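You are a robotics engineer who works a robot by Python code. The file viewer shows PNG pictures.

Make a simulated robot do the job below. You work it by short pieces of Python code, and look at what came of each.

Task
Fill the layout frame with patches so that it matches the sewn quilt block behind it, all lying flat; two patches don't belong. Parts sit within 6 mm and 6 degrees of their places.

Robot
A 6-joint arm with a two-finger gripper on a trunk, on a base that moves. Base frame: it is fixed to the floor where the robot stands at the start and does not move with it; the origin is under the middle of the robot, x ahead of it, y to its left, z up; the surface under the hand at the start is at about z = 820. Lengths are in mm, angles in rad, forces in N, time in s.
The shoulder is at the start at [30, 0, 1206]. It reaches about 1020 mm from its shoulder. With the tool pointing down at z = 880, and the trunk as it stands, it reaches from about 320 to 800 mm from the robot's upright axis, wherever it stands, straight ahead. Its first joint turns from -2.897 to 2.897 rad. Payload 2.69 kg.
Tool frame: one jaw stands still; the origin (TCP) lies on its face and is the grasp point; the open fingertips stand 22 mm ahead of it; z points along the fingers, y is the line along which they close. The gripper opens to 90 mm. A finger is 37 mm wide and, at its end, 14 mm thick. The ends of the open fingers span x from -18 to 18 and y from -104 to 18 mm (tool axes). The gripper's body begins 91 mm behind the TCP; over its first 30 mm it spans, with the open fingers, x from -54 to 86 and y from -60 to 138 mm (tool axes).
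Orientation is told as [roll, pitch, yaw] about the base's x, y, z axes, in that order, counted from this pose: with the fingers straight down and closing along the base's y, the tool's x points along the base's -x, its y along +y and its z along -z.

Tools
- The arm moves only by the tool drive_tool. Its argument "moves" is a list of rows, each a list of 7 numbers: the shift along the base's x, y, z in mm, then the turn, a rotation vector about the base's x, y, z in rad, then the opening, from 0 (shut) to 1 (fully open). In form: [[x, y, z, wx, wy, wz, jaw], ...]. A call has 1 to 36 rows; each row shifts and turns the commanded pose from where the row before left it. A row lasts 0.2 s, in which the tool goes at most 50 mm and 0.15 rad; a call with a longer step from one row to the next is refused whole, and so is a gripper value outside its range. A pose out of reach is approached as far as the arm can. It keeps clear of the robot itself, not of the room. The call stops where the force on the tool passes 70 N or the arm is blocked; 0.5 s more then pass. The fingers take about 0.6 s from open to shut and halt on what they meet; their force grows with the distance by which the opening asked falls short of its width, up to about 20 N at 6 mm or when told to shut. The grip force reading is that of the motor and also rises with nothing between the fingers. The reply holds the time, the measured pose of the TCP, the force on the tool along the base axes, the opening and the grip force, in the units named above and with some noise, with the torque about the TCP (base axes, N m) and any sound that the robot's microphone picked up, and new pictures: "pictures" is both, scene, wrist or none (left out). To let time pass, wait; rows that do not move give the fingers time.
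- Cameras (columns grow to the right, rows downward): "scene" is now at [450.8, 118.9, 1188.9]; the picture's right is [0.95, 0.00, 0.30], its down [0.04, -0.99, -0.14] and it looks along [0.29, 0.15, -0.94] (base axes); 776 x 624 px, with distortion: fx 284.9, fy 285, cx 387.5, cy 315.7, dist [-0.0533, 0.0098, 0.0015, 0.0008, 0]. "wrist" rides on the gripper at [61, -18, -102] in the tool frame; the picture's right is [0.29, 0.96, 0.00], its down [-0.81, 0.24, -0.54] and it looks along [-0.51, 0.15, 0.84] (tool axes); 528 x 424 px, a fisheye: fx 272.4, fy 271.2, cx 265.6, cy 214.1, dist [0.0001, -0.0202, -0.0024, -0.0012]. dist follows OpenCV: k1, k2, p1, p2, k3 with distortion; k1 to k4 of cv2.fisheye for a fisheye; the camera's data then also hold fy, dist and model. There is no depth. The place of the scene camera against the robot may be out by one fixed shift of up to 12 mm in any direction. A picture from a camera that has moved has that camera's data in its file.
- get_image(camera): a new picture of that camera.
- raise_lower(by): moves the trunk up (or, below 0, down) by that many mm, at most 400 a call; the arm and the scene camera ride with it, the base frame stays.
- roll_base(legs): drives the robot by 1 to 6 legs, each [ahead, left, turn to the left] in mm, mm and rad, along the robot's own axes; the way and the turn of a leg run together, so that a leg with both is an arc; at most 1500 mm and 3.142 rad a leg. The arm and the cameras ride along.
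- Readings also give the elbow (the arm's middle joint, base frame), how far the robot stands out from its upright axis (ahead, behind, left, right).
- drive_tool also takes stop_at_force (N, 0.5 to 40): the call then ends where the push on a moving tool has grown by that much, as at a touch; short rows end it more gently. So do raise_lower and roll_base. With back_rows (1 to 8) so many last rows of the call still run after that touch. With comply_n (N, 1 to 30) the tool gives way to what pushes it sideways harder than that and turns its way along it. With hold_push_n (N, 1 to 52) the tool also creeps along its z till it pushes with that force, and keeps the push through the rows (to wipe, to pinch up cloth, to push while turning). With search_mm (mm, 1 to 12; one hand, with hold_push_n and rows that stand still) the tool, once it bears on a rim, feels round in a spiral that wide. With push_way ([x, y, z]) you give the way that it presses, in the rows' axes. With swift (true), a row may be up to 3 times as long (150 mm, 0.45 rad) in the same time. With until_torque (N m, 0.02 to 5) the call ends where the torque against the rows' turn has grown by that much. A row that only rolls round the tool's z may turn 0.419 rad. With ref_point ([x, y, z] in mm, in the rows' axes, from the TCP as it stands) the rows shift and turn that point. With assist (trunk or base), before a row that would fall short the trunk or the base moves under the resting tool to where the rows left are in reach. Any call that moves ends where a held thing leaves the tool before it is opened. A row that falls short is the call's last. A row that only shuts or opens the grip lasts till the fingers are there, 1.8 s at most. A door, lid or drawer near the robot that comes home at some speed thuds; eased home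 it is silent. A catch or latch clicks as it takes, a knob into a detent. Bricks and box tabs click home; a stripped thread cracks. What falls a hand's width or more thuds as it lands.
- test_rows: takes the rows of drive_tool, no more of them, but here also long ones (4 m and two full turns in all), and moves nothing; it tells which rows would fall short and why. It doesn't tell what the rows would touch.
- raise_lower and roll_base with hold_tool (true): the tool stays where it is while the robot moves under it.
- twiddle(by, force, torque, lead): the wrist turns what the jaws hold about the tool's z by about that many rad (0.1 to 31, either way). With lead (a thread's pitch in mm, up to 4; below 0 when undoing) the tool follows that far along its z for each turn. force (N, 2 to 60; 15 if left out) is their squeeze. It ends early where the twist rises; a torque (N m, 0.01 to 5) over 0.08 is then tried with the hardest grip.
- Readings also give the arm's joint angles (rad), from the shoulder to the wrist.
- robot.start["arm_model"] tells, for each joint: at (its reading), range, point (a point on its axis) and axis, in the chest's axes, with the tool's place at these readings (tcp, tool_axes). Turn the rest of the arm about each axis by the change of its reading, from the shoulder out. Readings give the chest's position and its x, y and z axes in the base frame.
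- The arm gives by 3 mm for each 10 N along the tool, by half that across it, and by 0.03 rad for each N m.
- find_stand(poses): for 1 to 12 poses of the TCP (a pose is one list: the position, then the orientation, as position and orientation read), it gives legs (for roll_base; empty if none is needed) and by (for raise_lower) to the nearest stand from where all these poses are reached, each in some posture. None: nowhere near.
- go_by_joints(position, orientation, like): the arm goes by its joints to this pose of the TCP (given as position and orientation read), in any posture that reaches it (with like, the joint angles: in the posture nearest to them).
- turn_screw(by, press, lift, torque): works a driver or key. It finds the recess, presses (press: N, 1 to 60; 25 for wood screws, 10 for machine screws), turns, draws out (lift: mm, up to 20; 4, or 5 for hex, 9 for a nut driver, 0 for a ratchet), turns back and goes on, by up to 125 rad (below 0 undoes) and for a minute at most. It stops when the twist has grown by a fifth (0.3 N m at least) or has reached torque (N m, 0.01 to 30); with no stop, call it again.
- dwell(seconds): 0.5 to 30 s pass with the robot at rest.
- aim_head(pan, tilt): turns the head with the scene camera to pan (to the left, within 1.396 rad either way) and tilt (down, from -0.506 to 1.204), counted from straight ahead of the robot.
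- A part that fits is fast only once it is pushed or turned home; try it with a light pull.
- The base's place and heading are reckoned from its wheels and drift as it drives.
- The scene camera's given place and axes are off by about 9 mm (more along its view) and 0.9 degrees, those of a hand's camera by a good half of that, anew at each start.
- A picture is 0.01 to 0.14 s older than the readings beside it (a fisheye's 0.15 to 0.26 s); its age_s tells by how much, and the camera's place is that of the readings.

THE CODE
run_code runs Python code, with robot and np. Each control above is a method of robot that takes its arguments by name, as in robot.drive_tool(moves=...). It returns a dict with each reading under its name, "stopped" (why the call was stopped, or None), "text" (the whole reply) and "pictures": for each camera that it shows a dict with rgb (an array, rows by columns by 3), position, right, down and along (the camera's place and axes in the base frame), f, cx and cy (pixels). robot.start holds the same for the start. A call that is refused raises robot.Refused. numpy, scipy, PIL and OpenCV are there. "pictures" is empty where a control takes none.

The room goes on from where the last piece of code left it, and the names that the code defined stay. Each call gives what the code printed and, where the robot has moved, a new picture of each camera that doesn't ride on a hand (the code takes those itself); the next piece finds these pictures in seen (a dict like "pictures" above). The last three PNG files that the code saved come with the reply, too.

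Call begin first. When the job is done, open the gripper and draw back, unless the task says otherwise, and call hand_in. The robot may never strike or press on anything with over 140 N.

Request:
begin()

```text
The code runs in /workdir/runs/start0.
time: 0.0
position: [417.4, -12.4, 1130.2]
orientation: [0.0, 0.004, 0.0]
ft_force: [0.1, -0.5, 0.8]
ft_torque: [-0.05, 0.02, 0.01]
grip_width: 90.0
grasp_force: 0.0
joint angles: [0.033, 0.127, 0.0, 2.218, 0.0, 0.796, -0.033]
elbow: [119.6, -2.0, 1601.6]
trunk travel left (down, up): [-275.0, 265.0]
robot x, y, heading: [0.5, 0.2, -0.0]
stands out: [485.0, 270.0, 270.0, 270.0]
chest position: [2.3, 1.2, 1204.7]
chest axes: [[1.0, 0.0, -0.002], [0.0, 1.0, 0.0001], [0.002, -0.0001, 1.0]]
head pan, tilt: [-0.302, -0.152]
at 0 s; pictures: scene
```

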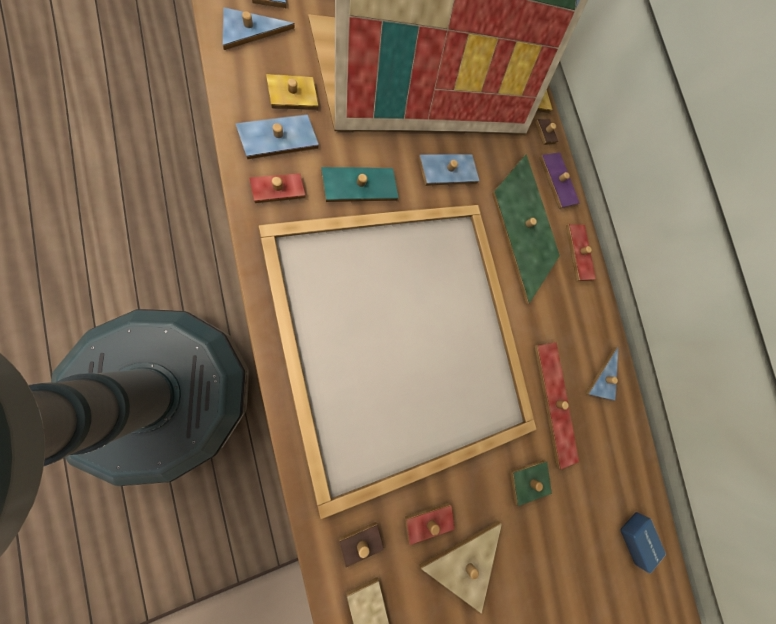

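```python
from PIL import Image
import cv2
s=robot.start
for k,v in s.items():
    if k not in('pictures','text'): print(k,v)
print({k:{kk:vv for kk,vv in v.items() if kk!='rgb'} for k,v in s['pictures'].items()})
r=robot.get_image(camera='wrist')
print(r.keys())
print({k:{kk:vv for kk,vv in v.items() if kk!='rgb'} for k,v in r['pictures'].items()})
Image.fromarray(r['pictures']['wrist']['rgb']).resize((1056,848),Image.LANCZOS).save('w.png')
Image.fromarray(s['pictures']['scene']['rgb']).resize((1552,1248),Image.LANCZOS).save('s.png')
```

```text
stopped None
time 0.0
position [417.4, -12.4, 1130.2]
orientation [0.0, 0.004, 0.0]
ft_force [0.1, -0.5, 0.8]
ft_torque [-0.05, 0.02, 0.01]
grip_width 90.0
grasp_force 0.0
joint angles [0.033, 0.127, 0.0, 2.218, 0.0, 0.796, -0.033]
elbow [119.6, -2.0, 1601.6]
trunk travel left (down, up) [-275.0, 265.0]
robot x, y, heading [0.5, 0.2, -0.0]
stands out [485.0, 270.0, 270.0, 270.0]
chest position [2.3, 1.2, 1204.7]
chest axes [[1.0, 0.0, -0.002], [0.0, 1.0, 0.0001], [0.002, -0.0001, 1.0]]
head pan, tilt [-0.302, -0.152]
arm_model {'at': [0.03403, 0.12706, 0.0, 2.21849, 0.0, 0.79535, -0.03403], 'range': [[-2.86234, 2.86234], [-1.46608, 2.05949], [0.0, 0.0], [0.03491, 2.56563], [-2.86234, 2.86234], [-2.00713, 2.00713], [-3.00197, 3.00197]], 'point': [[27.9, 0.1, -172.4], [27.6, 0.1, 0.7], [42.7, -0.4, 121.5], [117.3, -3.0, 398.2], [230.6, -6.8, 342.9], [412.8, -13.0, 165.2], [413.0, -13.0, 95.2]], 'axis': [[0.002, -0.0001, -1.0], [0.034, 0.9994, 0.0], [0.0, 0.0, 0.0], [0.034, 0.9994, 0.0], [0.7157, -0.0243, -0.698], [0.0339, 0.9994, -0.0001], [0.0029, -0.0002, -1.0]], 'slides': [False, False, False, False, False, False, False], 'tcp': [413.5, -13.0, -72.8], 'tool_axes': [[-1.0, 0.0, -0.0029], [0.0, 1.0, -0.0002], [0.0029, -0.0002, -1.0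]]}
{'scene': {'position': array([ 450.8,  118.9, 1188.9]), 'right': array([0.955 , 0.    , 0.2965]), 'down': array([ 0.0449, -0.9885, -0.1446]), 'along': array([ 0.293 ,  0.1514, -0.944 ]), 'f': 284.9, 'cx': 387.5, 'cy': 315.7, 'fy': 285.0, 'dist': array([-0.0533,  0.0098,  0.0015,  0.0008,  0.    ]), 'model': 'radial', 'age_s': 0.017}, 'wrist': {'position': array([ 357.6,  -31.4, 1233.5]), 'right': array([-2.872e-01,  9.579e-01,  3.000e-04]), 'down': array([0.8099, 0.2427, 0.534 ]), 'along': array([ 0.5115,  0.1536, -0.8455]), 'f': 272.4, 'cx': 265.6, 'cy': 214.1, 'fy': 271.2, 'dist': array([ 0.0001, -0.0202, -0.0024, -0.0012]), 'model': 'fisheye', 'age_s': 0.211}}
dict_keys(['stopped', 'text', 'taken', 'pictures'])
{'wrist': {'position': array([ 357.6,  -31.4, 1233.5]), 'right': array([-2.872e-01,  9.579e-01,  3.000e-04]), 'down': array([0.8099, 0.2427, 0.534 ]), 'along': array([ 0.5115,  0.1536, -0.8455]), 'f': 272.4, 'cx': 265.6, 'cy': 214.1, 'fy': 271.2, 'dist': array([ 0.0001, -0.0202, -0.0024, -0.0012]), 'model': 'fisheye', 'age_s': 0.211}}
at 0 s; pictures: w.png, s.png
```

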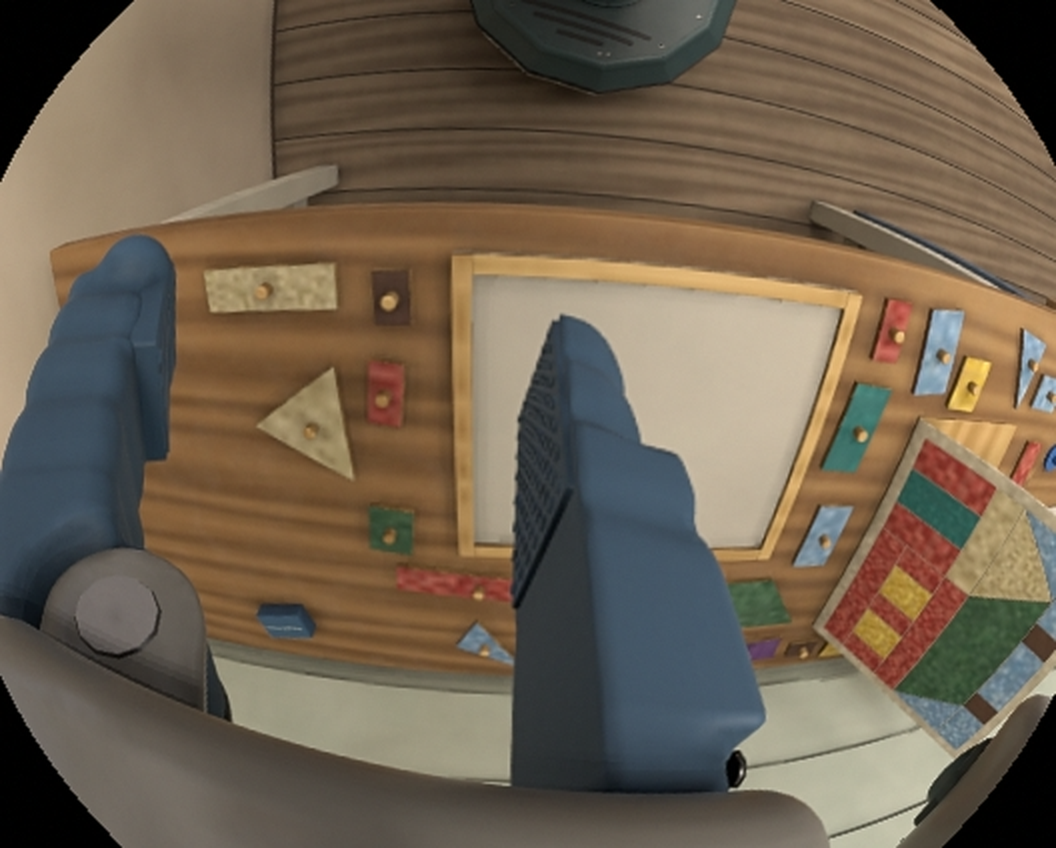

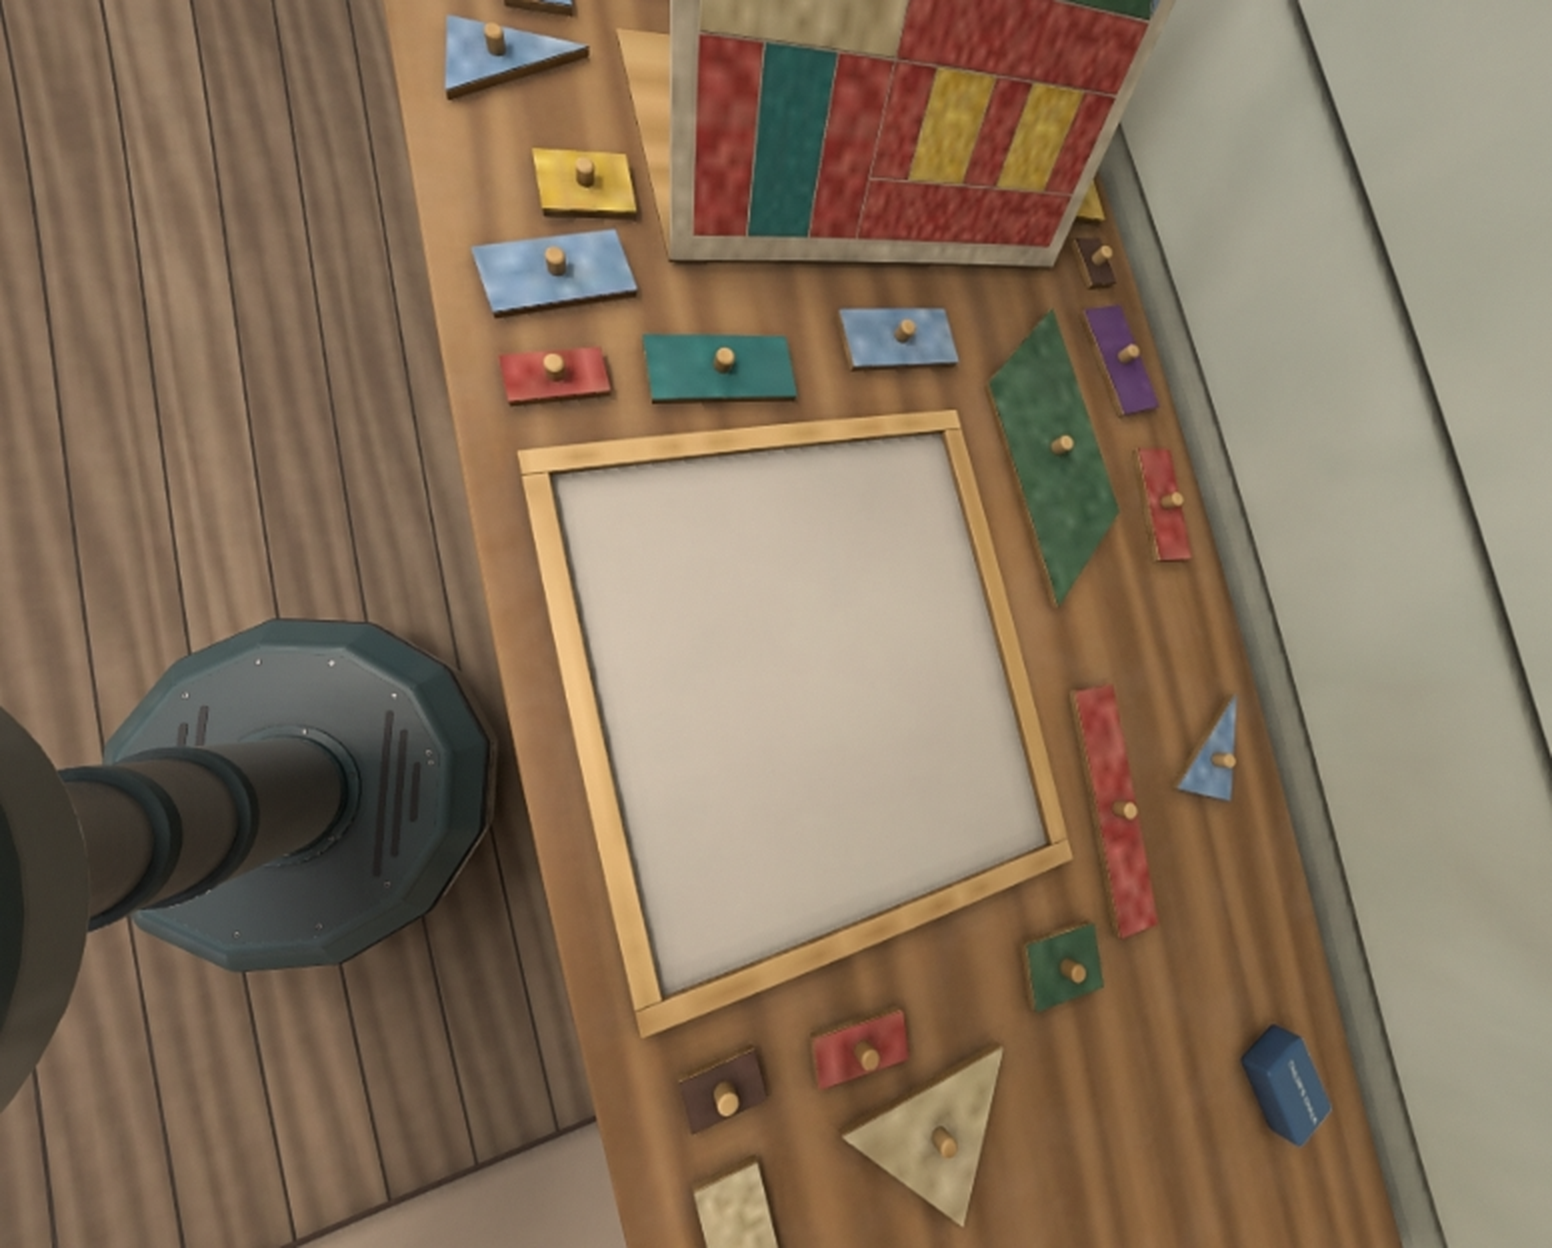

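```python
import pickle, os
from scipy.spatial.transform import Rotation as Rot
def proj(cam,P):
    P=np.asarray(P,float); sh=P.shape[:-1]
    d=P.reshape(-1,3)-cam['position']
    x=d@cam['right']; y=d@cam['down']; z=d@cam['along']
    k=cam['dist']
    if cam['model']=='fisheye':
        r=np.hypot(x,y); th=np.arctan2(r,z)
        td=th*(1+k[0]*th**2+k[1]*th**4+k[2]*th**6+k[3]*th**8)
        s=td/np.maximum(r,1e-9)
        u=cam['f']*x*s+cam['cx']; v=cam['fy']*y*s+cam['cy']
        bad=th>1.45
    else:
        a=x/z;b=y/z;r2=a*a+b*b
        rad=1+k[0]*r2+k[1]*r2**2+k[4]*r2**3
        u=cam['f']*(a*rad+2*k[2]*a*b+k[3]*(r2+2*a*a))+cam['cx']
        v=cam['fy']*(b*rad+k[2]*(r2+2*b*b)+2*k[3]*a*b)+cam['cy']
        bad=(z<=0)|(r2>6)
    u=np.where(bad,-1e4,u);v=np.where(bad,-1e4,v)
    return np.stack([u,v],-1).reshape(sh+(2,))
def rays(cam,uv):
    uv=np.asarray(uv,float).reshape(-1,2)
    a=(uv[:,0]-cam['cx'])/cam['f']; b=(uv[:,1]-cam['cy'])/cam['fy']; k=cam['dist']
    if cam['model']=='fisheye':
        td=np.hypot(a,b); th=td.copy()
        for _ in range(20):
            f=th*(1+k[0]*th**2+k[1]*th**4+k[2]*th**6+k[3]*th**8)-td
            df=1+3*k[0]*th**2+5*k[1]*th**4+7*k[2]*th**6+9*k[3]*th**8
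            th=th-f/df
        s=np.sin(th)/np.maximum(td,1e-9)
        v=np.stack([a*s,b*s,np.cos(th)],-1)
    else:
        x=a.copy();y=b.copy()
        for _ in range(40):
            r2=x*x+y*y; rad=1+k[0]*r2+k[1]*r2**2+k[4]*r2**3
            x,y=(a-2*k[2]*x*y-k[3]*(r2+2*x*x))/rad,(b-k[2]*(r2+2*y*y)-2*k[3]*x*y)/rad
        v=np.stack([x,y,np.ones_like(x)],-1); v/=np.linalg.norm(v,axis=1,keepdims=True)
    return v@np.stack([cam['right'],cam['down'],cam['along']])
def unproj(cam,uv,z):
    d=rays(cam,uv); t=(z-cam['position'][2])/d[:,2]
    return cam['position']+d*t[:,None]
def ortho(cam,z,x0,x1,y0,y1,s=1.0,interp=cv2.INTER_CUBIC):
    # picture: up = +x, left = +y
    xs=x1-(np.arange(int(round((x1-x0)*s))))/s; ys=y1-(np.arange(int(round((y1-y0)*s))))/s
    X,Y=np.meshgrid(xs,ys,indexing='ij')
    uv=proj(cam,np.stack([X,Y,np.full_like(X,z)],-1)).astype(np.float32)
    return cv2.remap(cam['rgb'],uv[...,0],uv[...,1],interp)
def grid(im,x0,x1,y0,y1,s,step=50):
    im=im.copy()
    for x in np.arange(np.ceil(x0/step)*step,x1,step):
        r=int((x1-x)*s); cv2.line(im,(0,r),(12,r),(255,255,255),1); cv2.putText(im,str(int(x)),(14,r+4),0,0.4,(255,255,255),1)
        for y in np.arange(np.ceil(y0/step)*step,y1,step):
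            cv2.drawMarker(im,(int((y1-y)*s),r),(255,255,255),0,5,1)
    for y in np.arange(np.ceil(y0/step)*step,y1,step):
        c=int((y1-y)*s); cv2.putText(im,str(int(y)),(c-12,12),0,0.4,(255,255,255),1)
    return im
def save(im,name,sc=1):
    I=Image.fromarray(im)
    if sc!=1: I=I.resize((int(I.width*sc),int(I.height*sc)),Image.LANCZOS)
    I.save(name)
S0=robot.start['pictures']['scene']; W0=robot.start['pictures']['wrist']
B=(200,900,-450,650)
save(grid(ortho(S0,825,*B,1.3),*B,1.3),'o1.png')
save(grid(ortho(W0,825,*B,1.3),*B,1.3),'o2.png')
```

```text
at 0 s; pictures: o1.png, o2.png
```

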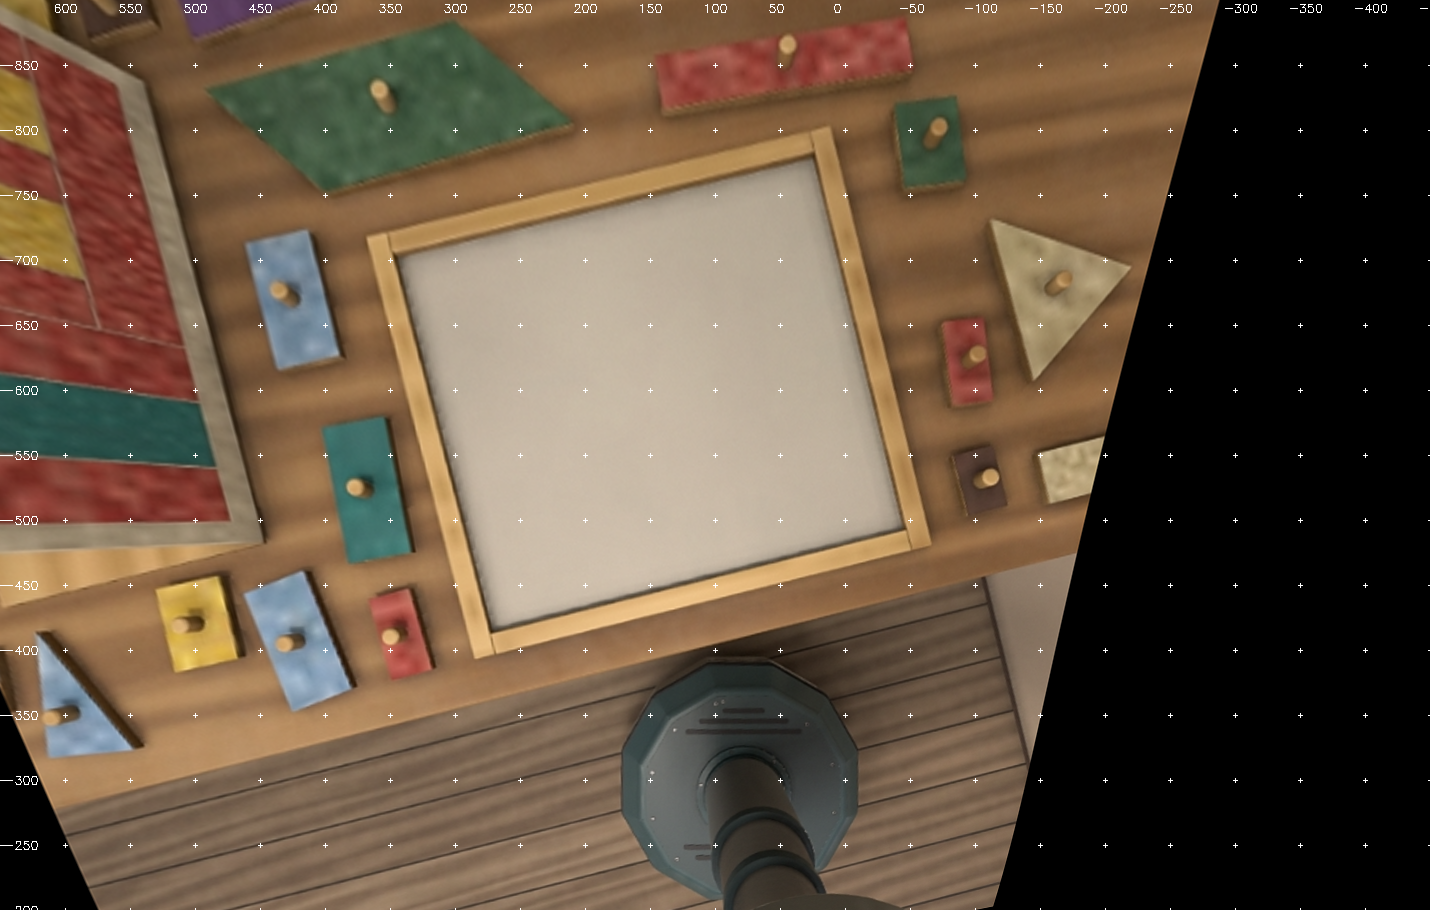

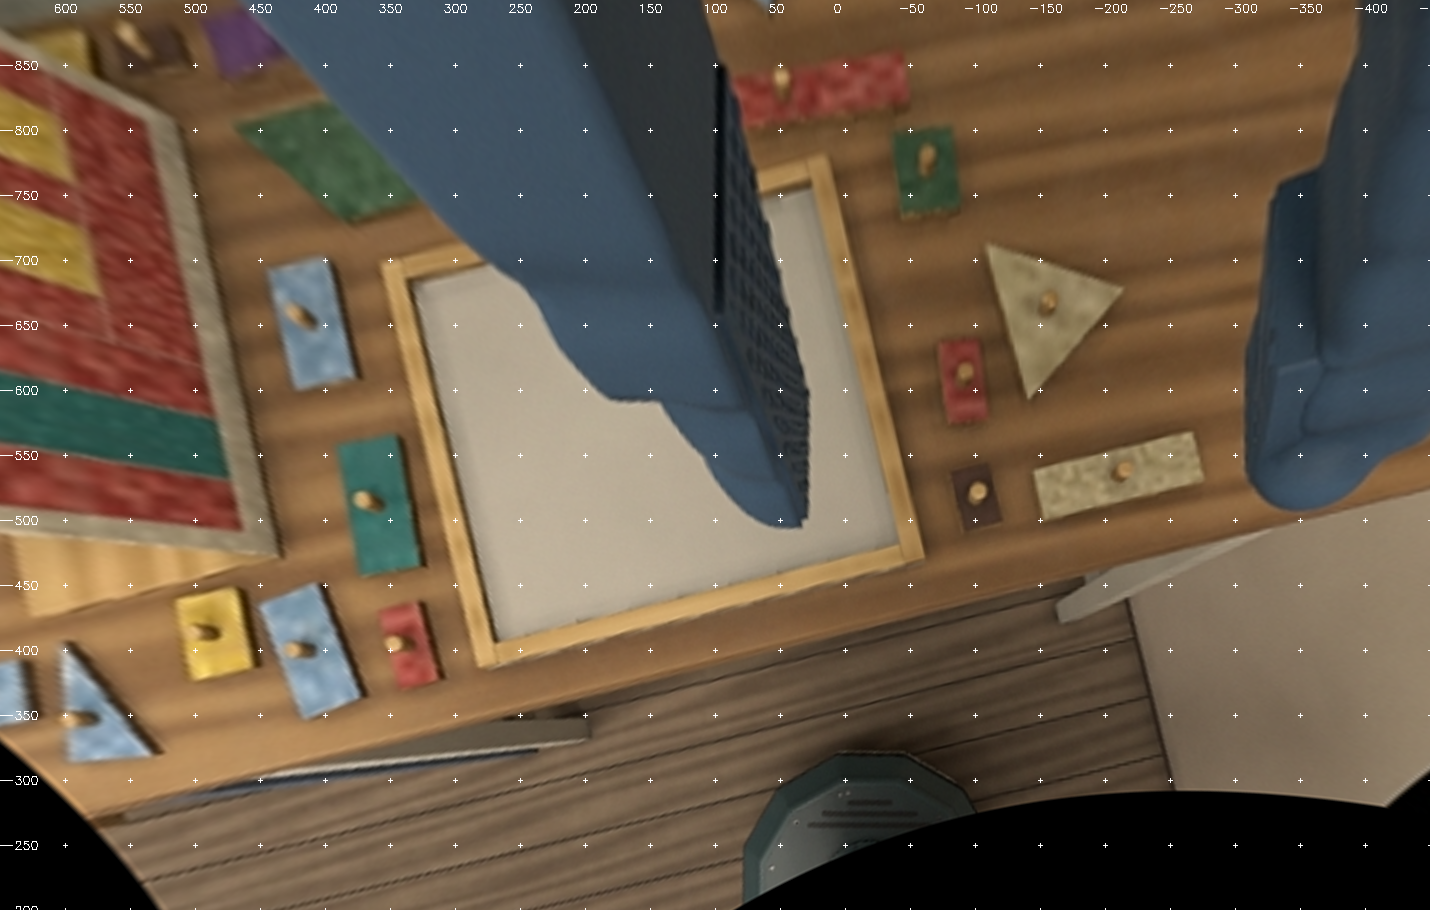

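```python
def info(r):
    for k in ('stopped','time','position','orientation','ft_force','grip_width','grasp_force'):
        print(k,r.get(k),end='; ')
    print()
r=robot.aim_head(pan=-0.302,tilt=-0.5)
print(r['text'])
S1=r['pictures']['scene']
print({k:v for k,v in S1.items() if k!='rgb'})
save(S1['rgb'],'s.png',2)
```

```text
time: 1.2
position: [417.6, -12.5, 1130.1]
orientation: [0.0, 0.004, 0.0]
ft_force: [0.2, 0.1, -0.1]
ft_torque: [0.04, 0.0, -0.01]
grip_width: 90.0
grasp_force: 0.1
joint angles: [0.035, 0.127, 0.0, 2.217, 0.0, 0.796, -0.035]
elbow: [119.6, -2.0, 1601.6]
trunk travel left (down, up): [-275.0, 265.0]
robot x, y, heading: [0.5, 0.2, -0.0]
stands out: [483.0, 270.0, 270.0, 270.0]
chest position: [2.4, 1.2, 1204.7]
chest axes: [[1.0, 0.0, -0.002], [0.0, 1.0, 0.0], [0.002, 0.0, 1.0]]
head pan, tilt: [-0.302, -0.499]
{'position': array([ 444.9,  153.5, 1208.6]), 'right': array([0.9554, 0.    , 0.2955]), 'down': array([ 0.1413, -0.8784, -0.4566]), 'along': array([ 0.2595,  0.478 , -0.8392]), 'f': 284.9, 'cx': 387.5, 'cy': 315.7, 'fy': 285.0, 'dist': array([-0.0533,  0.0098,  0.0015,  0.0008,  0.    ]), 'model': 'radial', 'age_s': 0.046}
at 1 s; pictures: scene, s.png
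```

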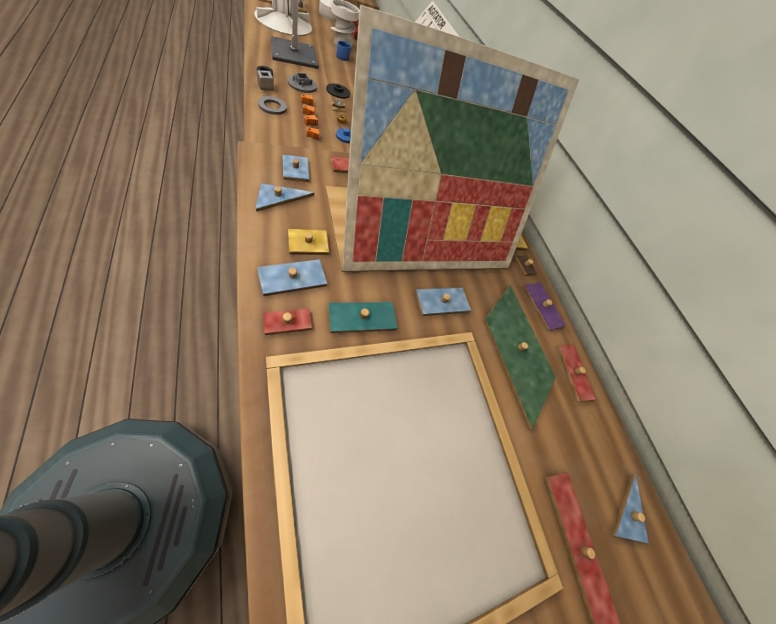

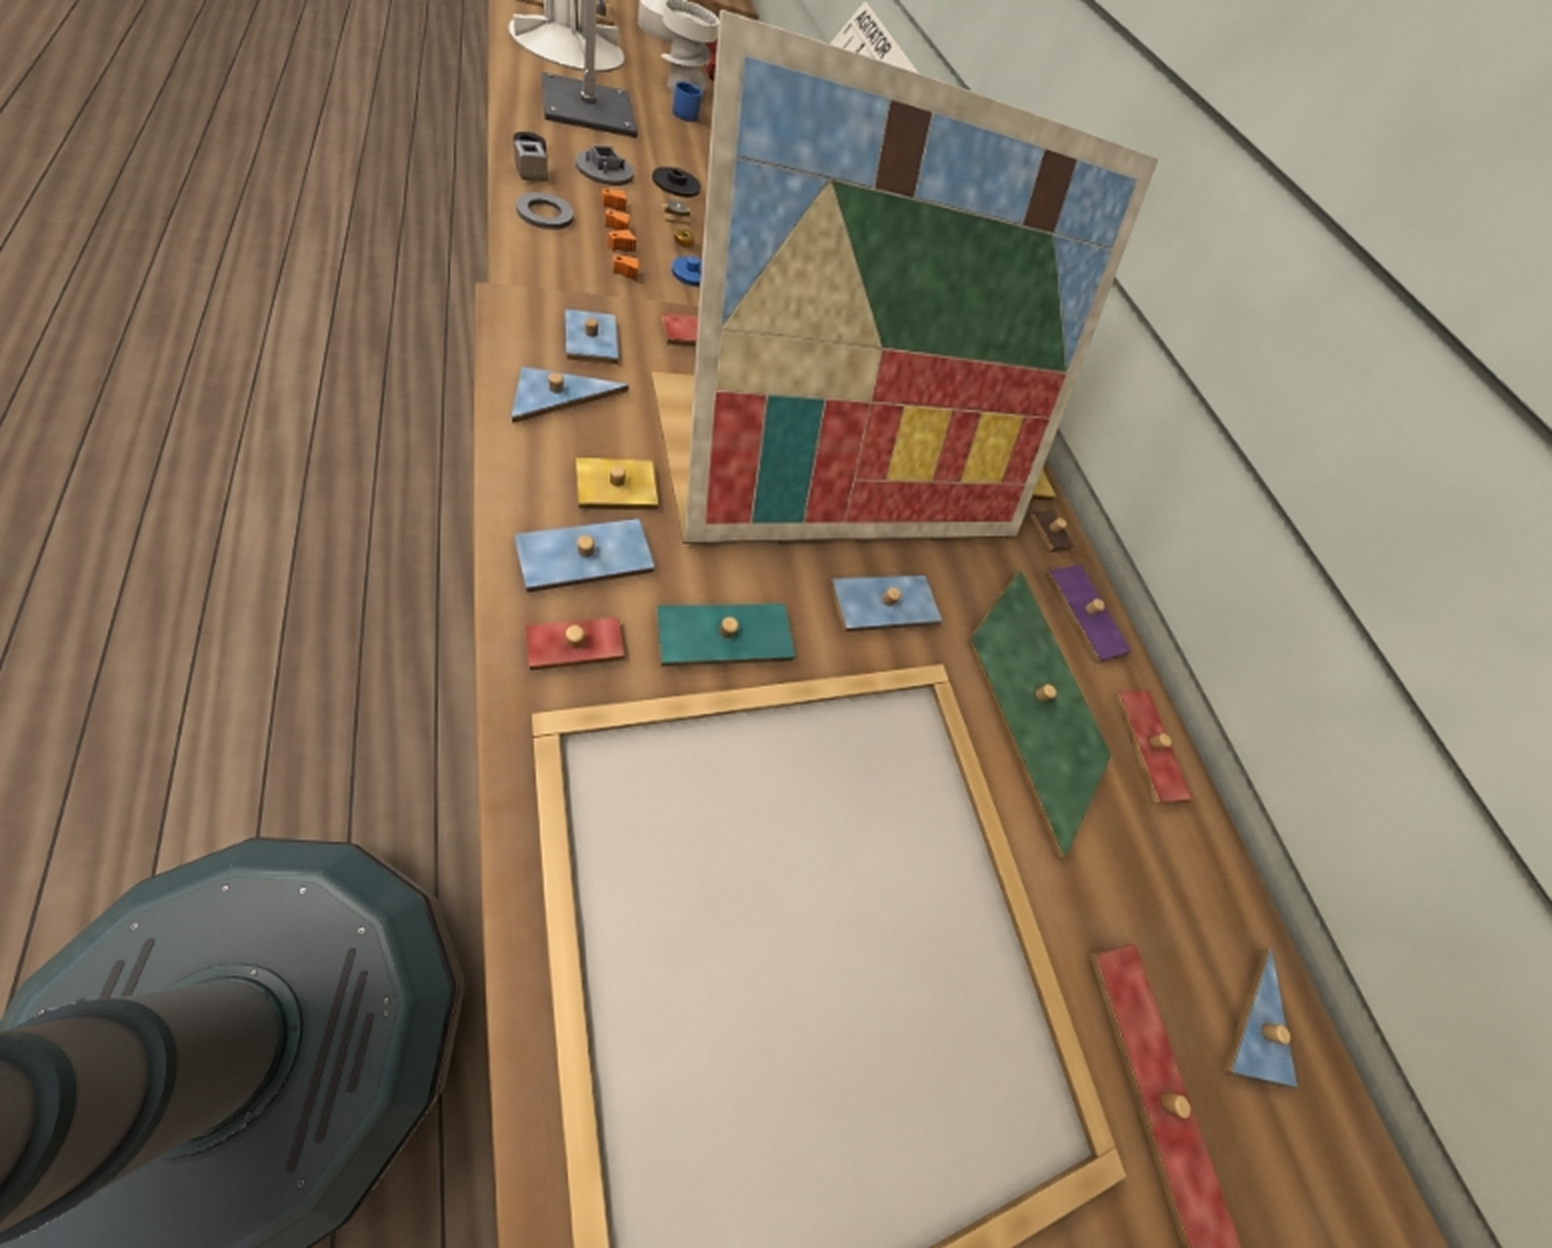

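```python
SV=[S0,S1]
r=robot.raise_lower(by=260); info(r)
r=robot.aim_head(pan=-0.302,tilt=-0.5); S2=r['pictures']['scene']; SV.append(S2)
save(S2['rgb'],'s.png',2)
r=robot.aim_head(pan=-0.302,tilt=0.1); S3=r['pictures']['scene']; SV.append(S3)
save(S3['rgb'],'s2.png',2)
print(S2['position'],S3['position'])
print(r['text'])
```

```text
stopped None; time 5.0; position [418.6, -12.7, 1391.5]; orientation [0.0, 0.005, 0.0]; ft_force [0.3, 0.2, 0.4]; grip_width 90.0; grasp_force 0.0; 
[ 445.   153.3 1468.8] [ 453.2   89.8 1442.3]
time: 7.5
position: [418.7, -12.7, 1392.0]
orientation: [0.0, 0.004, 0.0]
ft_force: [-1.2, -1.1, -0.9]
ft_torque: [-0.01, 0.0, -0.01]
grip_width: 90.0
grasp_force: 0.0
joint angles: [0.035, 0.126, 0.0, 2.218, 0.0, 0.798, -0.035]
elbow: [122.3, -2.4, 1864.3]
trunk travel left (down, up): [-535.0, 5.0]
robot x, y, heading: [0.5, 0.2, -0.0]
stands out: [486.0, 270.0, 270.0, 270.0]
chest position: [3.2, -0.4, 1465.2]
chest axes: [[1.0, 0.0, -0.002], [0.0, 1.0, 0.0001], [0.002, -0.0001, 1.0]]
head pan, tilt: [-0.302, 0.101]
at 7 s; pictures: scene, s.png, s2.png
```

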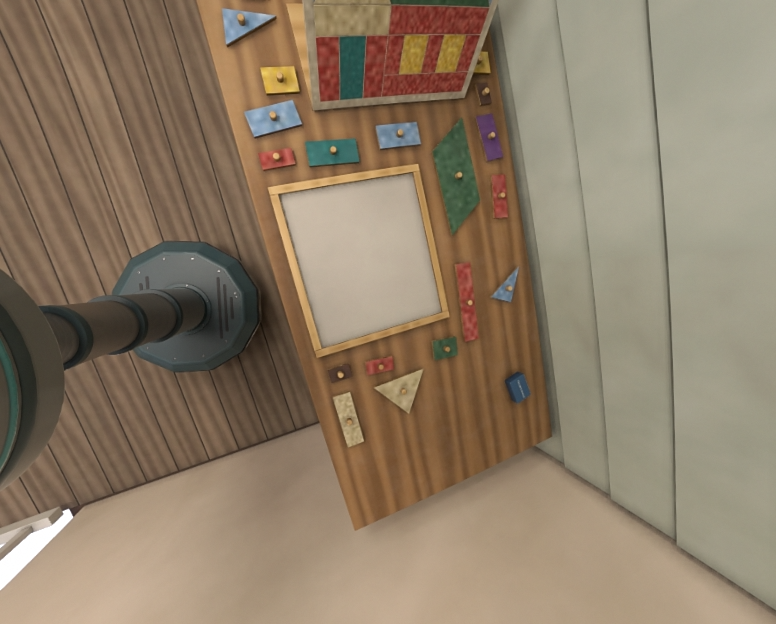

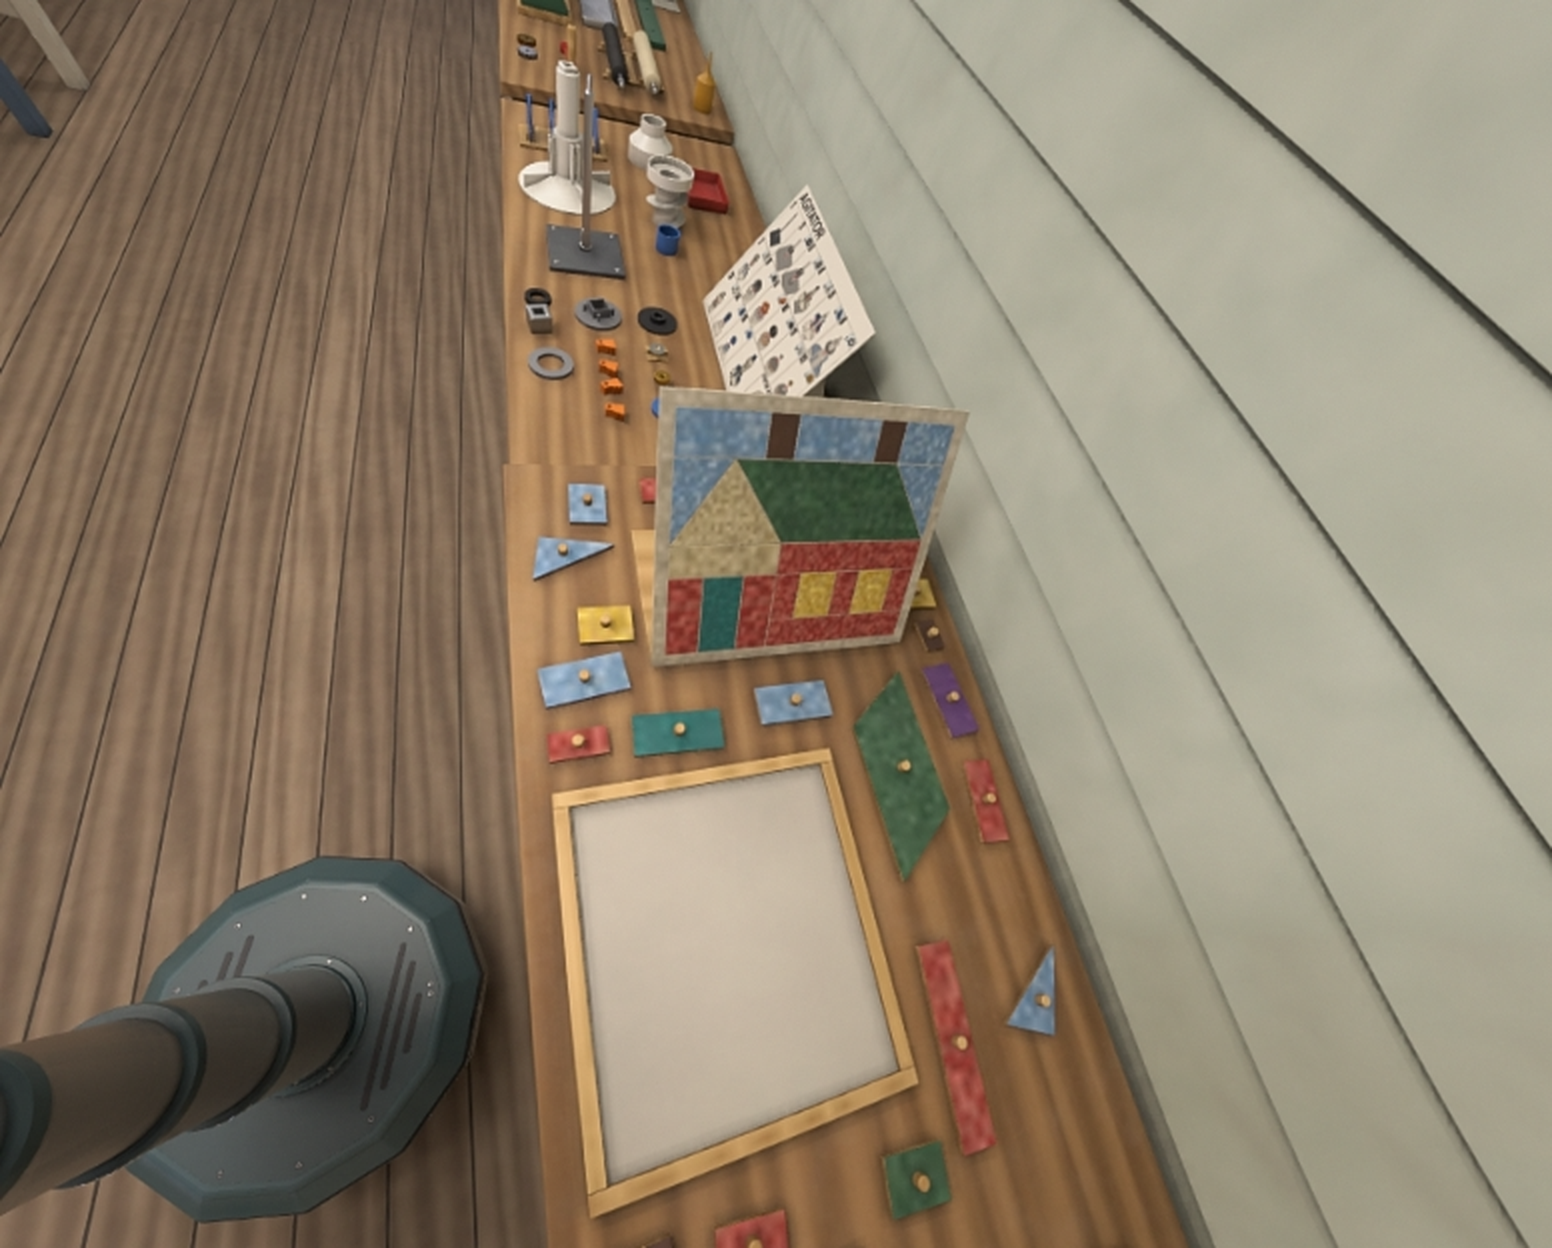

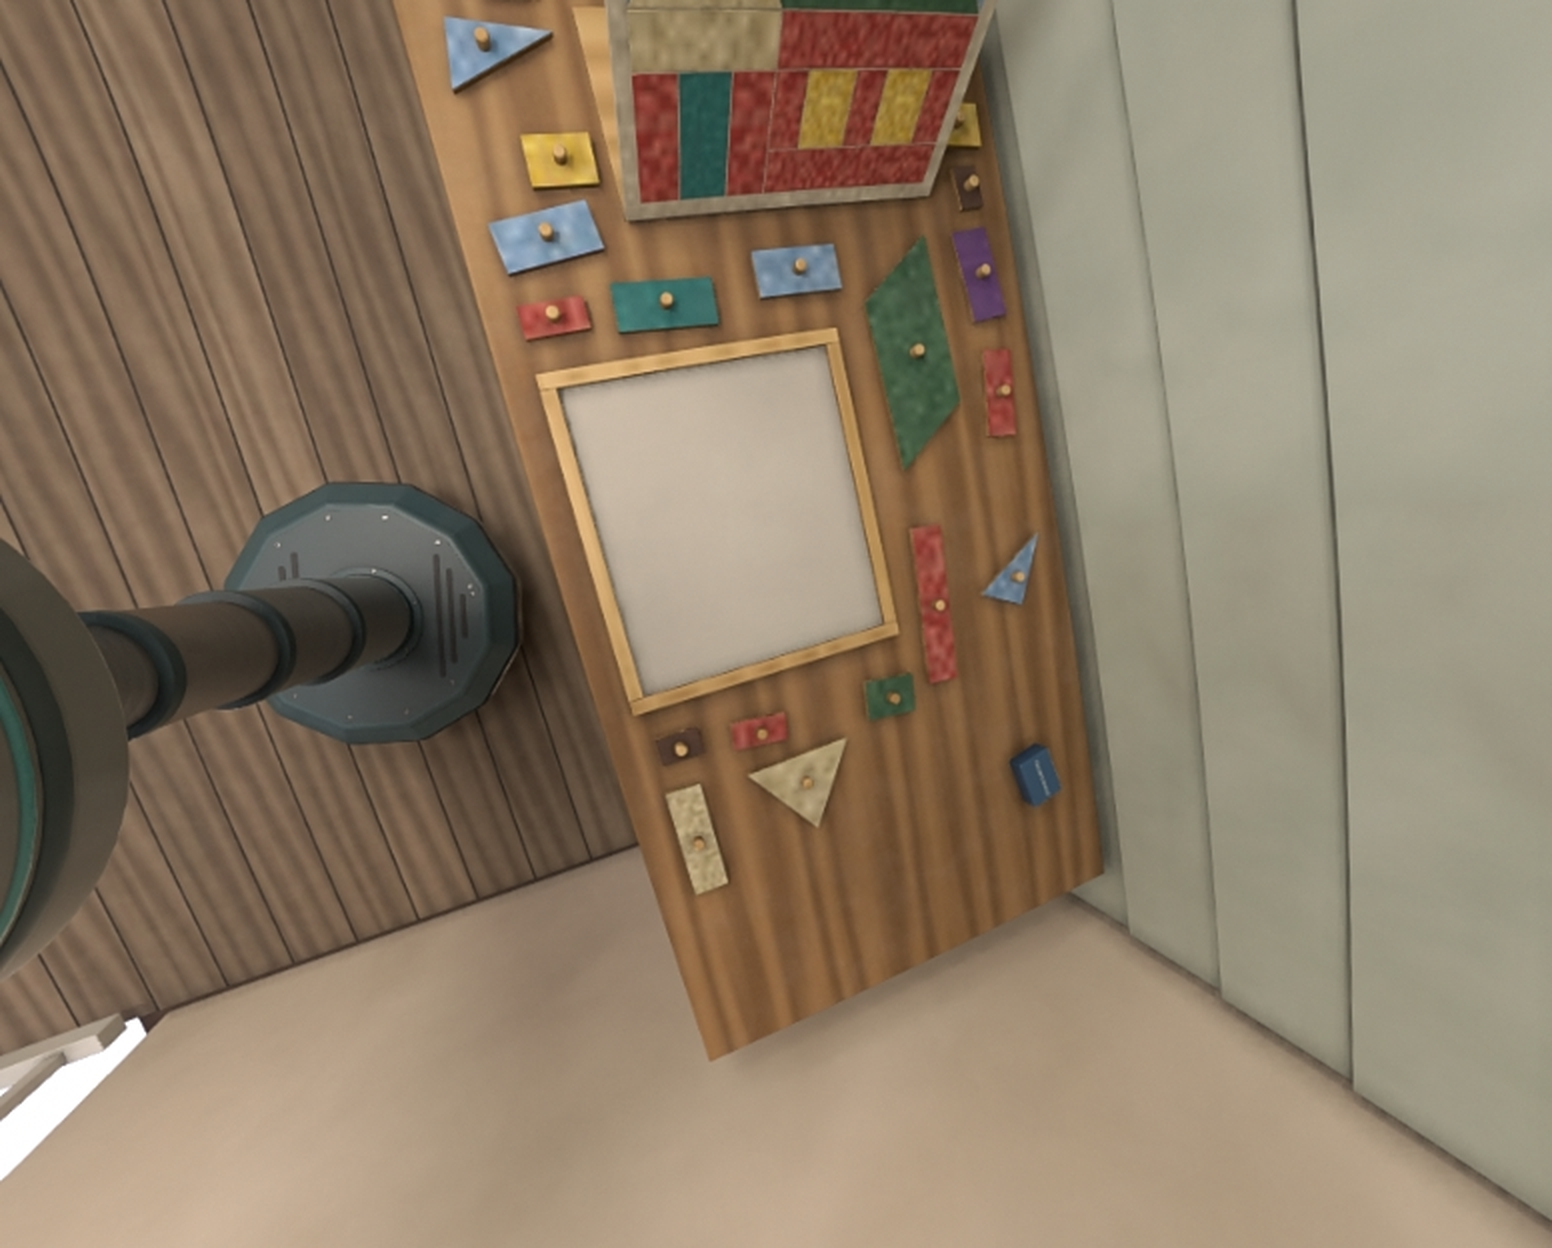

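```python
def tri(obs):
    A=np.zeros((3,3));b=np.zeros(3)
    for cam,uv in obs:
        d=rays(cam,uv)[0]; M=np.eye(3)-np.outer(d,d); A+=M; b+=M@cam['position']
    P=np.linalg.solve(A,b)
    return P,[np.round(proj(c,P)-np.array(uv),1) for c,uv in obs]
h=lambda u,v:((u+0.5)/2-0.5,(v+0.5)/2-0.5)
blk={}
for n,a,b in [('TL',(746,57),(676,407)),('TR',(1137,178),(953,426)),('BR',(1006,523),(893,633)),('BL',(706,523),(665,654))]:
    P,e=tri([(S1,h(*a)),(S2,h(*b))]); blk[n]=P; print(n,P.round(1),e)
for a,b in [('TL','TR'),('BL','BR'),('TL','BL'),('TR','BR')]: print(a,b,np.linalg.norm(blk[a]-blk[b]))
for n,o in [('fTL',[(S0,h(518,451)),(S1,h(532,715)),(S2,h(552,794)),(S3,h(536,375))]),('fTR',[(S0,h(957,410)),(S1,h(943,665)),(S2,h(829,749)),(S3,h(836,328))]),('fBR',[(S0,h(1072,857)),(S1,h(1126,1176)),(S2,h(918,1083)),(S3,h(898,633))]),('fBL',[(S0,h(641,1037)),(S2,h(590,1218)),(S3,h(634,716))])]:
    print(n,*tri(o))
# rectify
def rect_block(cam,c4,W=900,H=1000,m=60):
    d=rays(cam,np.array(c4)); A=np.stack([cam['right'],cam['down'],cam['along']]); v=d@A.T; n=v[:,:2]/v[:,2:]
    Hm=cv2.getPerspectiveTransform(np.float32([[m,m],[m+W,m],[m+W,m+H],[m,m+H]]),np.float32(n))
    X,Y=np.meshgrid(np.arange(W+2*m),np.arange(H+2*m)); q=np.stack([X,Y,np.ones_like(X)],-1)@Hm.T; q=q/q[...,2:]
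    uv=proj(cam,cam['position']+q@A).astype(np.float32)
    return cv2.remap(cam['rgb'],uv[...,0],uv[...,1],cv2.INTER_CUBIC)
save(rect_block(S1,[h(746,57),h(1137,178),h(1006,523),h(706,523)]),'b.png')
```

```text
TL [ 462.7  591.7 1094. ] [array([0.3, 0.3]), array([-0.2, -0.1])]
TR [ 769.8  662.5 1100.2] [array([-0.4, -0.1]), array([0.3, 0.1])]
BR [822.4 546.5 826.2] [array([-0.1,  0. ]), array([ 0.1, -0. ])]
BL [500.3 463.7 830.3] [array([-0. ,  0.1]), array([ 0. , -0.1])]
TL TR 315.2342306838955
BL BR 332.52907450865985
TL BL 295.55143030453024
TR BR 302.16276396126756
fTL [395.62206146 286.60782494 821.18171172] [array([1.8, 0.1]), array([ 0.7, -1.7]), array([-1.1,  0.4]), array([-0.2,  0.8])]
fTR [711.33558556 362.13974308 833.61734119] [array([-0.8, -0.1]), array([ 0.6, -1.5]), array([ 0.3, -0.1]), array([-0.3,  1.4])]
fBR [792.10219974  18.20476592 835.41992823] [array([-0.5, -1.5]), array([ 1.7, -1.5]), array([0.5, 1.3]), array([-1.1,  0.6])]
fBL [481.53934412 -54.93750051 844.11634586] [array([ 1.8, -1.3]), array([-0.3,  2.7]), array([-1. , -0.9])]
at 7 s; pictures: b.png
```

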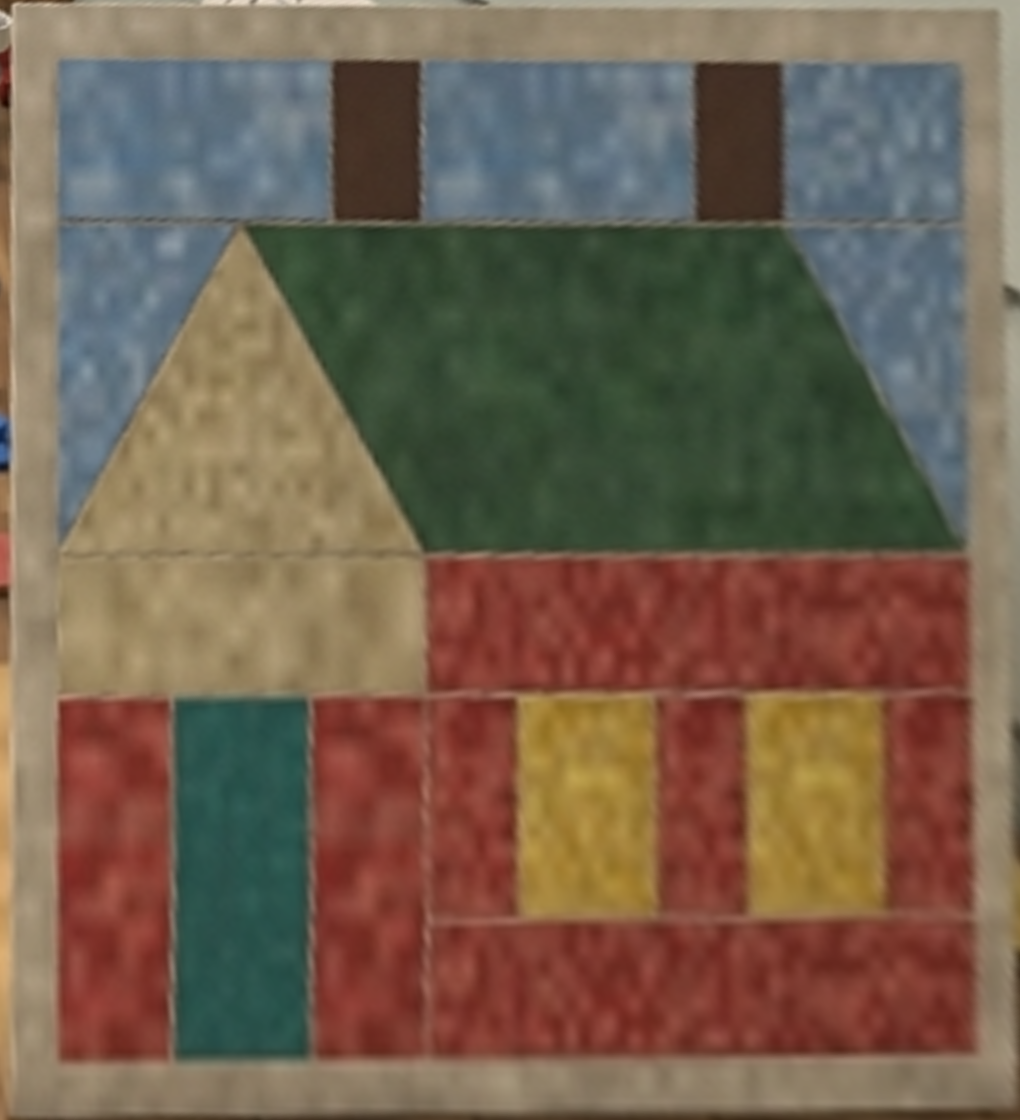

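```python
import time
R0=np.diag([-1.,1,-1])
def Rof(o): return Rot.from_euler('xyz',o).as_matrix()@R0
ST={}
def upd(r):
    ST['r']=r; ST['p']=np.array(r['position'],float); ST['o']=np.array(r['orientation'],float); return r
upd(robot.dwell(seconds=0.5))
JAW=[1.0]
def rows_to(p,o,jaw=None,step=45,rstep=0.14,p0=None,o0=None):
    p0=ST['p'] if p0 is None else np.array(p0,float); o0=ST['o'] if o0 is None else np.array(o0,float)
    j=JAW[0] if jaw is None else jaw
    d=np.array(p,float)-p0
    dy=o[2]-o0[2]
    w=Rot.from_matrix(Rof(o)@Rof(o0).T).as_rotvec()
    n=int(max(1,np.ceil(np.linalg.norm(d)/step),np.ceil(np.linalg.norm(w)/rstep)))
    return [list(map(float,list(d/n)+list(w/n)+[j])) for _ in range(n)]
r=robot.raise_lower(by=-260); upd(r); info(r)
r=robot.aim_head(pan=-0.302,tilt=-0.152); upd(r)
for p,o in [((520,0,950),(0,0,0.23)),((560,-120,950),(0,0,0.23)),((560,-120,950),(0,0,1.5)),((560,-120,950),(0,0,-1.5)),((560,150,900),(0,0,0.23)),((450,150,900),(0,0,0.23)),((750,150,900),(0,0,0.23))]:
    t=robot.test_rows(moves=rows_to(p,o)); print(p,o,t['text'])
```

```text
stopped None; time 11.6; position [418.3, -14.1, 1132.0]; orientation [0.0, 0.004, 0.0]; ft_force [0.6, -0.5, 0.0]; grip_width 90.0; grasp_force 0.1; 
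(520, 0, 950) (0, 0, 0.23) every row is in reach
(560, -120, 950) (0, 0, 0.23) every row is in reach
(560, -120, 950) (0, 0, 1.5) every row is in reach
(560, -120, 950) (0, 0, -1.5) every row is in reach
(560, 150, 900) (0, 0, 0.23) every row is in reach
(450, 150, 900) (0, 0, 0.23) every row is in reach
(750, 150, 900) (0, 0, 0.23) every row is in reach
at 13 s; pictures: scene
```

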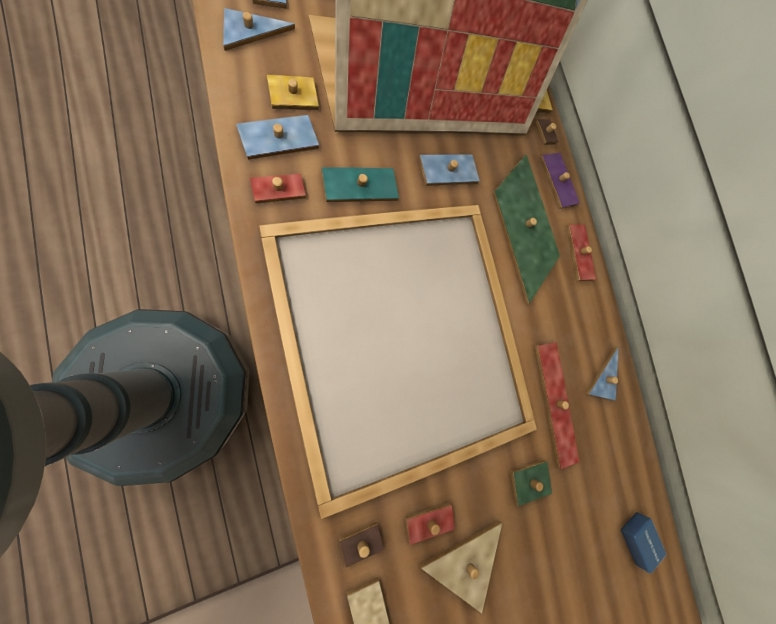

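```python
def drive(rows,**kw):
    r=None
    for i in range(0,len(rows),36):
        r=upd(robot.drive_tool(moves=rows[i:i+36],**kw))
        if r['stopped']: print('STOPPED',r['stopped']); break
    JAW[0]=rows[-1][6]
    return r
def go(p,o,jaw=None,fix=0,tol=0.3,**kw):
    if np.isscalar(o): o=(0,0,o)
    r=drive(rows_to(p,o,jaw),**kw)
    for _ in range(fix):
        if r['stopped']: break
        e=np.array(p)-ST['p']; w=Rot.from_matrix(Rof(o)@Rof(ST['o']).T).magnitude()
        if np.linalg.norm(e)<tol and w<0.003: break
        r=drive(rows_to(p,o,jaw))
    return r
def snap(wait=0.5):
    r=upd(robot.dwell(seconds=wait))
    c=robot.get_image(camera='wrist')['pictures']['wrist']
    c['p']=ST['p'].copy(); c['o']=ST['o'].copy(); c['jaw']=r['grip_width']; c['q']=r['joint angles']
    return c
r=go((560,-120,950),0.23); info(r)
c=snap(); info(ST['r']); WV=[c]
print({k:v for k,v in c.items() if k!='rgb'})
R=Rof(c['o']); print(R.T@(c['position']-c['p']), R.T@c['right'],R.T@c['down'],R.T@c['along'])
save(c['rgb'],'w.png',2)
for i in range(4):
    r=upd(robot.dwell(seconds=0.5)); print(r['position'],r['orientation'],robot.get_image(camera='wrist')['pictures']['wrist']['position'])
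```

```text
stopped None; time 15.1; position [560.8, -119.5, 951.1]; orientation [0.0, -0.004, 0.227]; ft_force [0.7, -0.6, 0.6]; grip_width 90.0; grasp_force 0.1; 
stopped None; time 15.6; position [559.4, -118.6, 951.1]; orientation [0.0, -0.004, 0.227]; ft_force [-0.7, -0.5, -0.9]; grip_width 90.0; grasp_force 0.1; 
{'position': array([ 503.9, -149.9, 1052.9]), 'right': array([-4.970e-01,  8.678e-01, -4.000e-04]), 'down': array([0.7313, 0.419 , 0.5383]), 'along': array([ 0.4673,  0.2672, -0.8428]), 'f': 272.4, 'cx': 265.6, 'cy': 214.1, 'fy': 271.2, 'dist': array([ 0.0001, -0.0202, -0.0024, -0.0012]), 'model': 'fisheye', 'age_s': 0.216, 'p': array([ 559.4, -118.6,  951.1]), 'o': array([ 0.   , -0.004,  0.227]), 'jaw': 90.0, 'q': [0.22, 0.728, 0.0, 1.831, 0.003, 0.576, -0.449]}
[  60.71274931  -18.00644767 -102.0436667 ] [ 2.88946058e-01  9.57389996e-01 -7.55787195e-04] [-0.80898418  0.24366786 -0.53506835] [-0.51207138  0.1551768   0.84485504]
[559.3, -118.5, 950.8] [0.0, -0.004, 0.227] [ 503.9 -149.8 1052.6]
[559.3, -118.5, 950.8] [0.0, -0.004, 0.227] [ 503.9 -149.8 1052.6]
[559.4, -118.5, 950.8] [0.0, -0.004, 0.227] [ 503.9 -149.8 1052.6]
[559.4, -118.5, 950.8] [0.0, -0.004, 0.227] [ 503.9 -149.8 1052.6]
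at 18 s; pictures: scene, w.png
```

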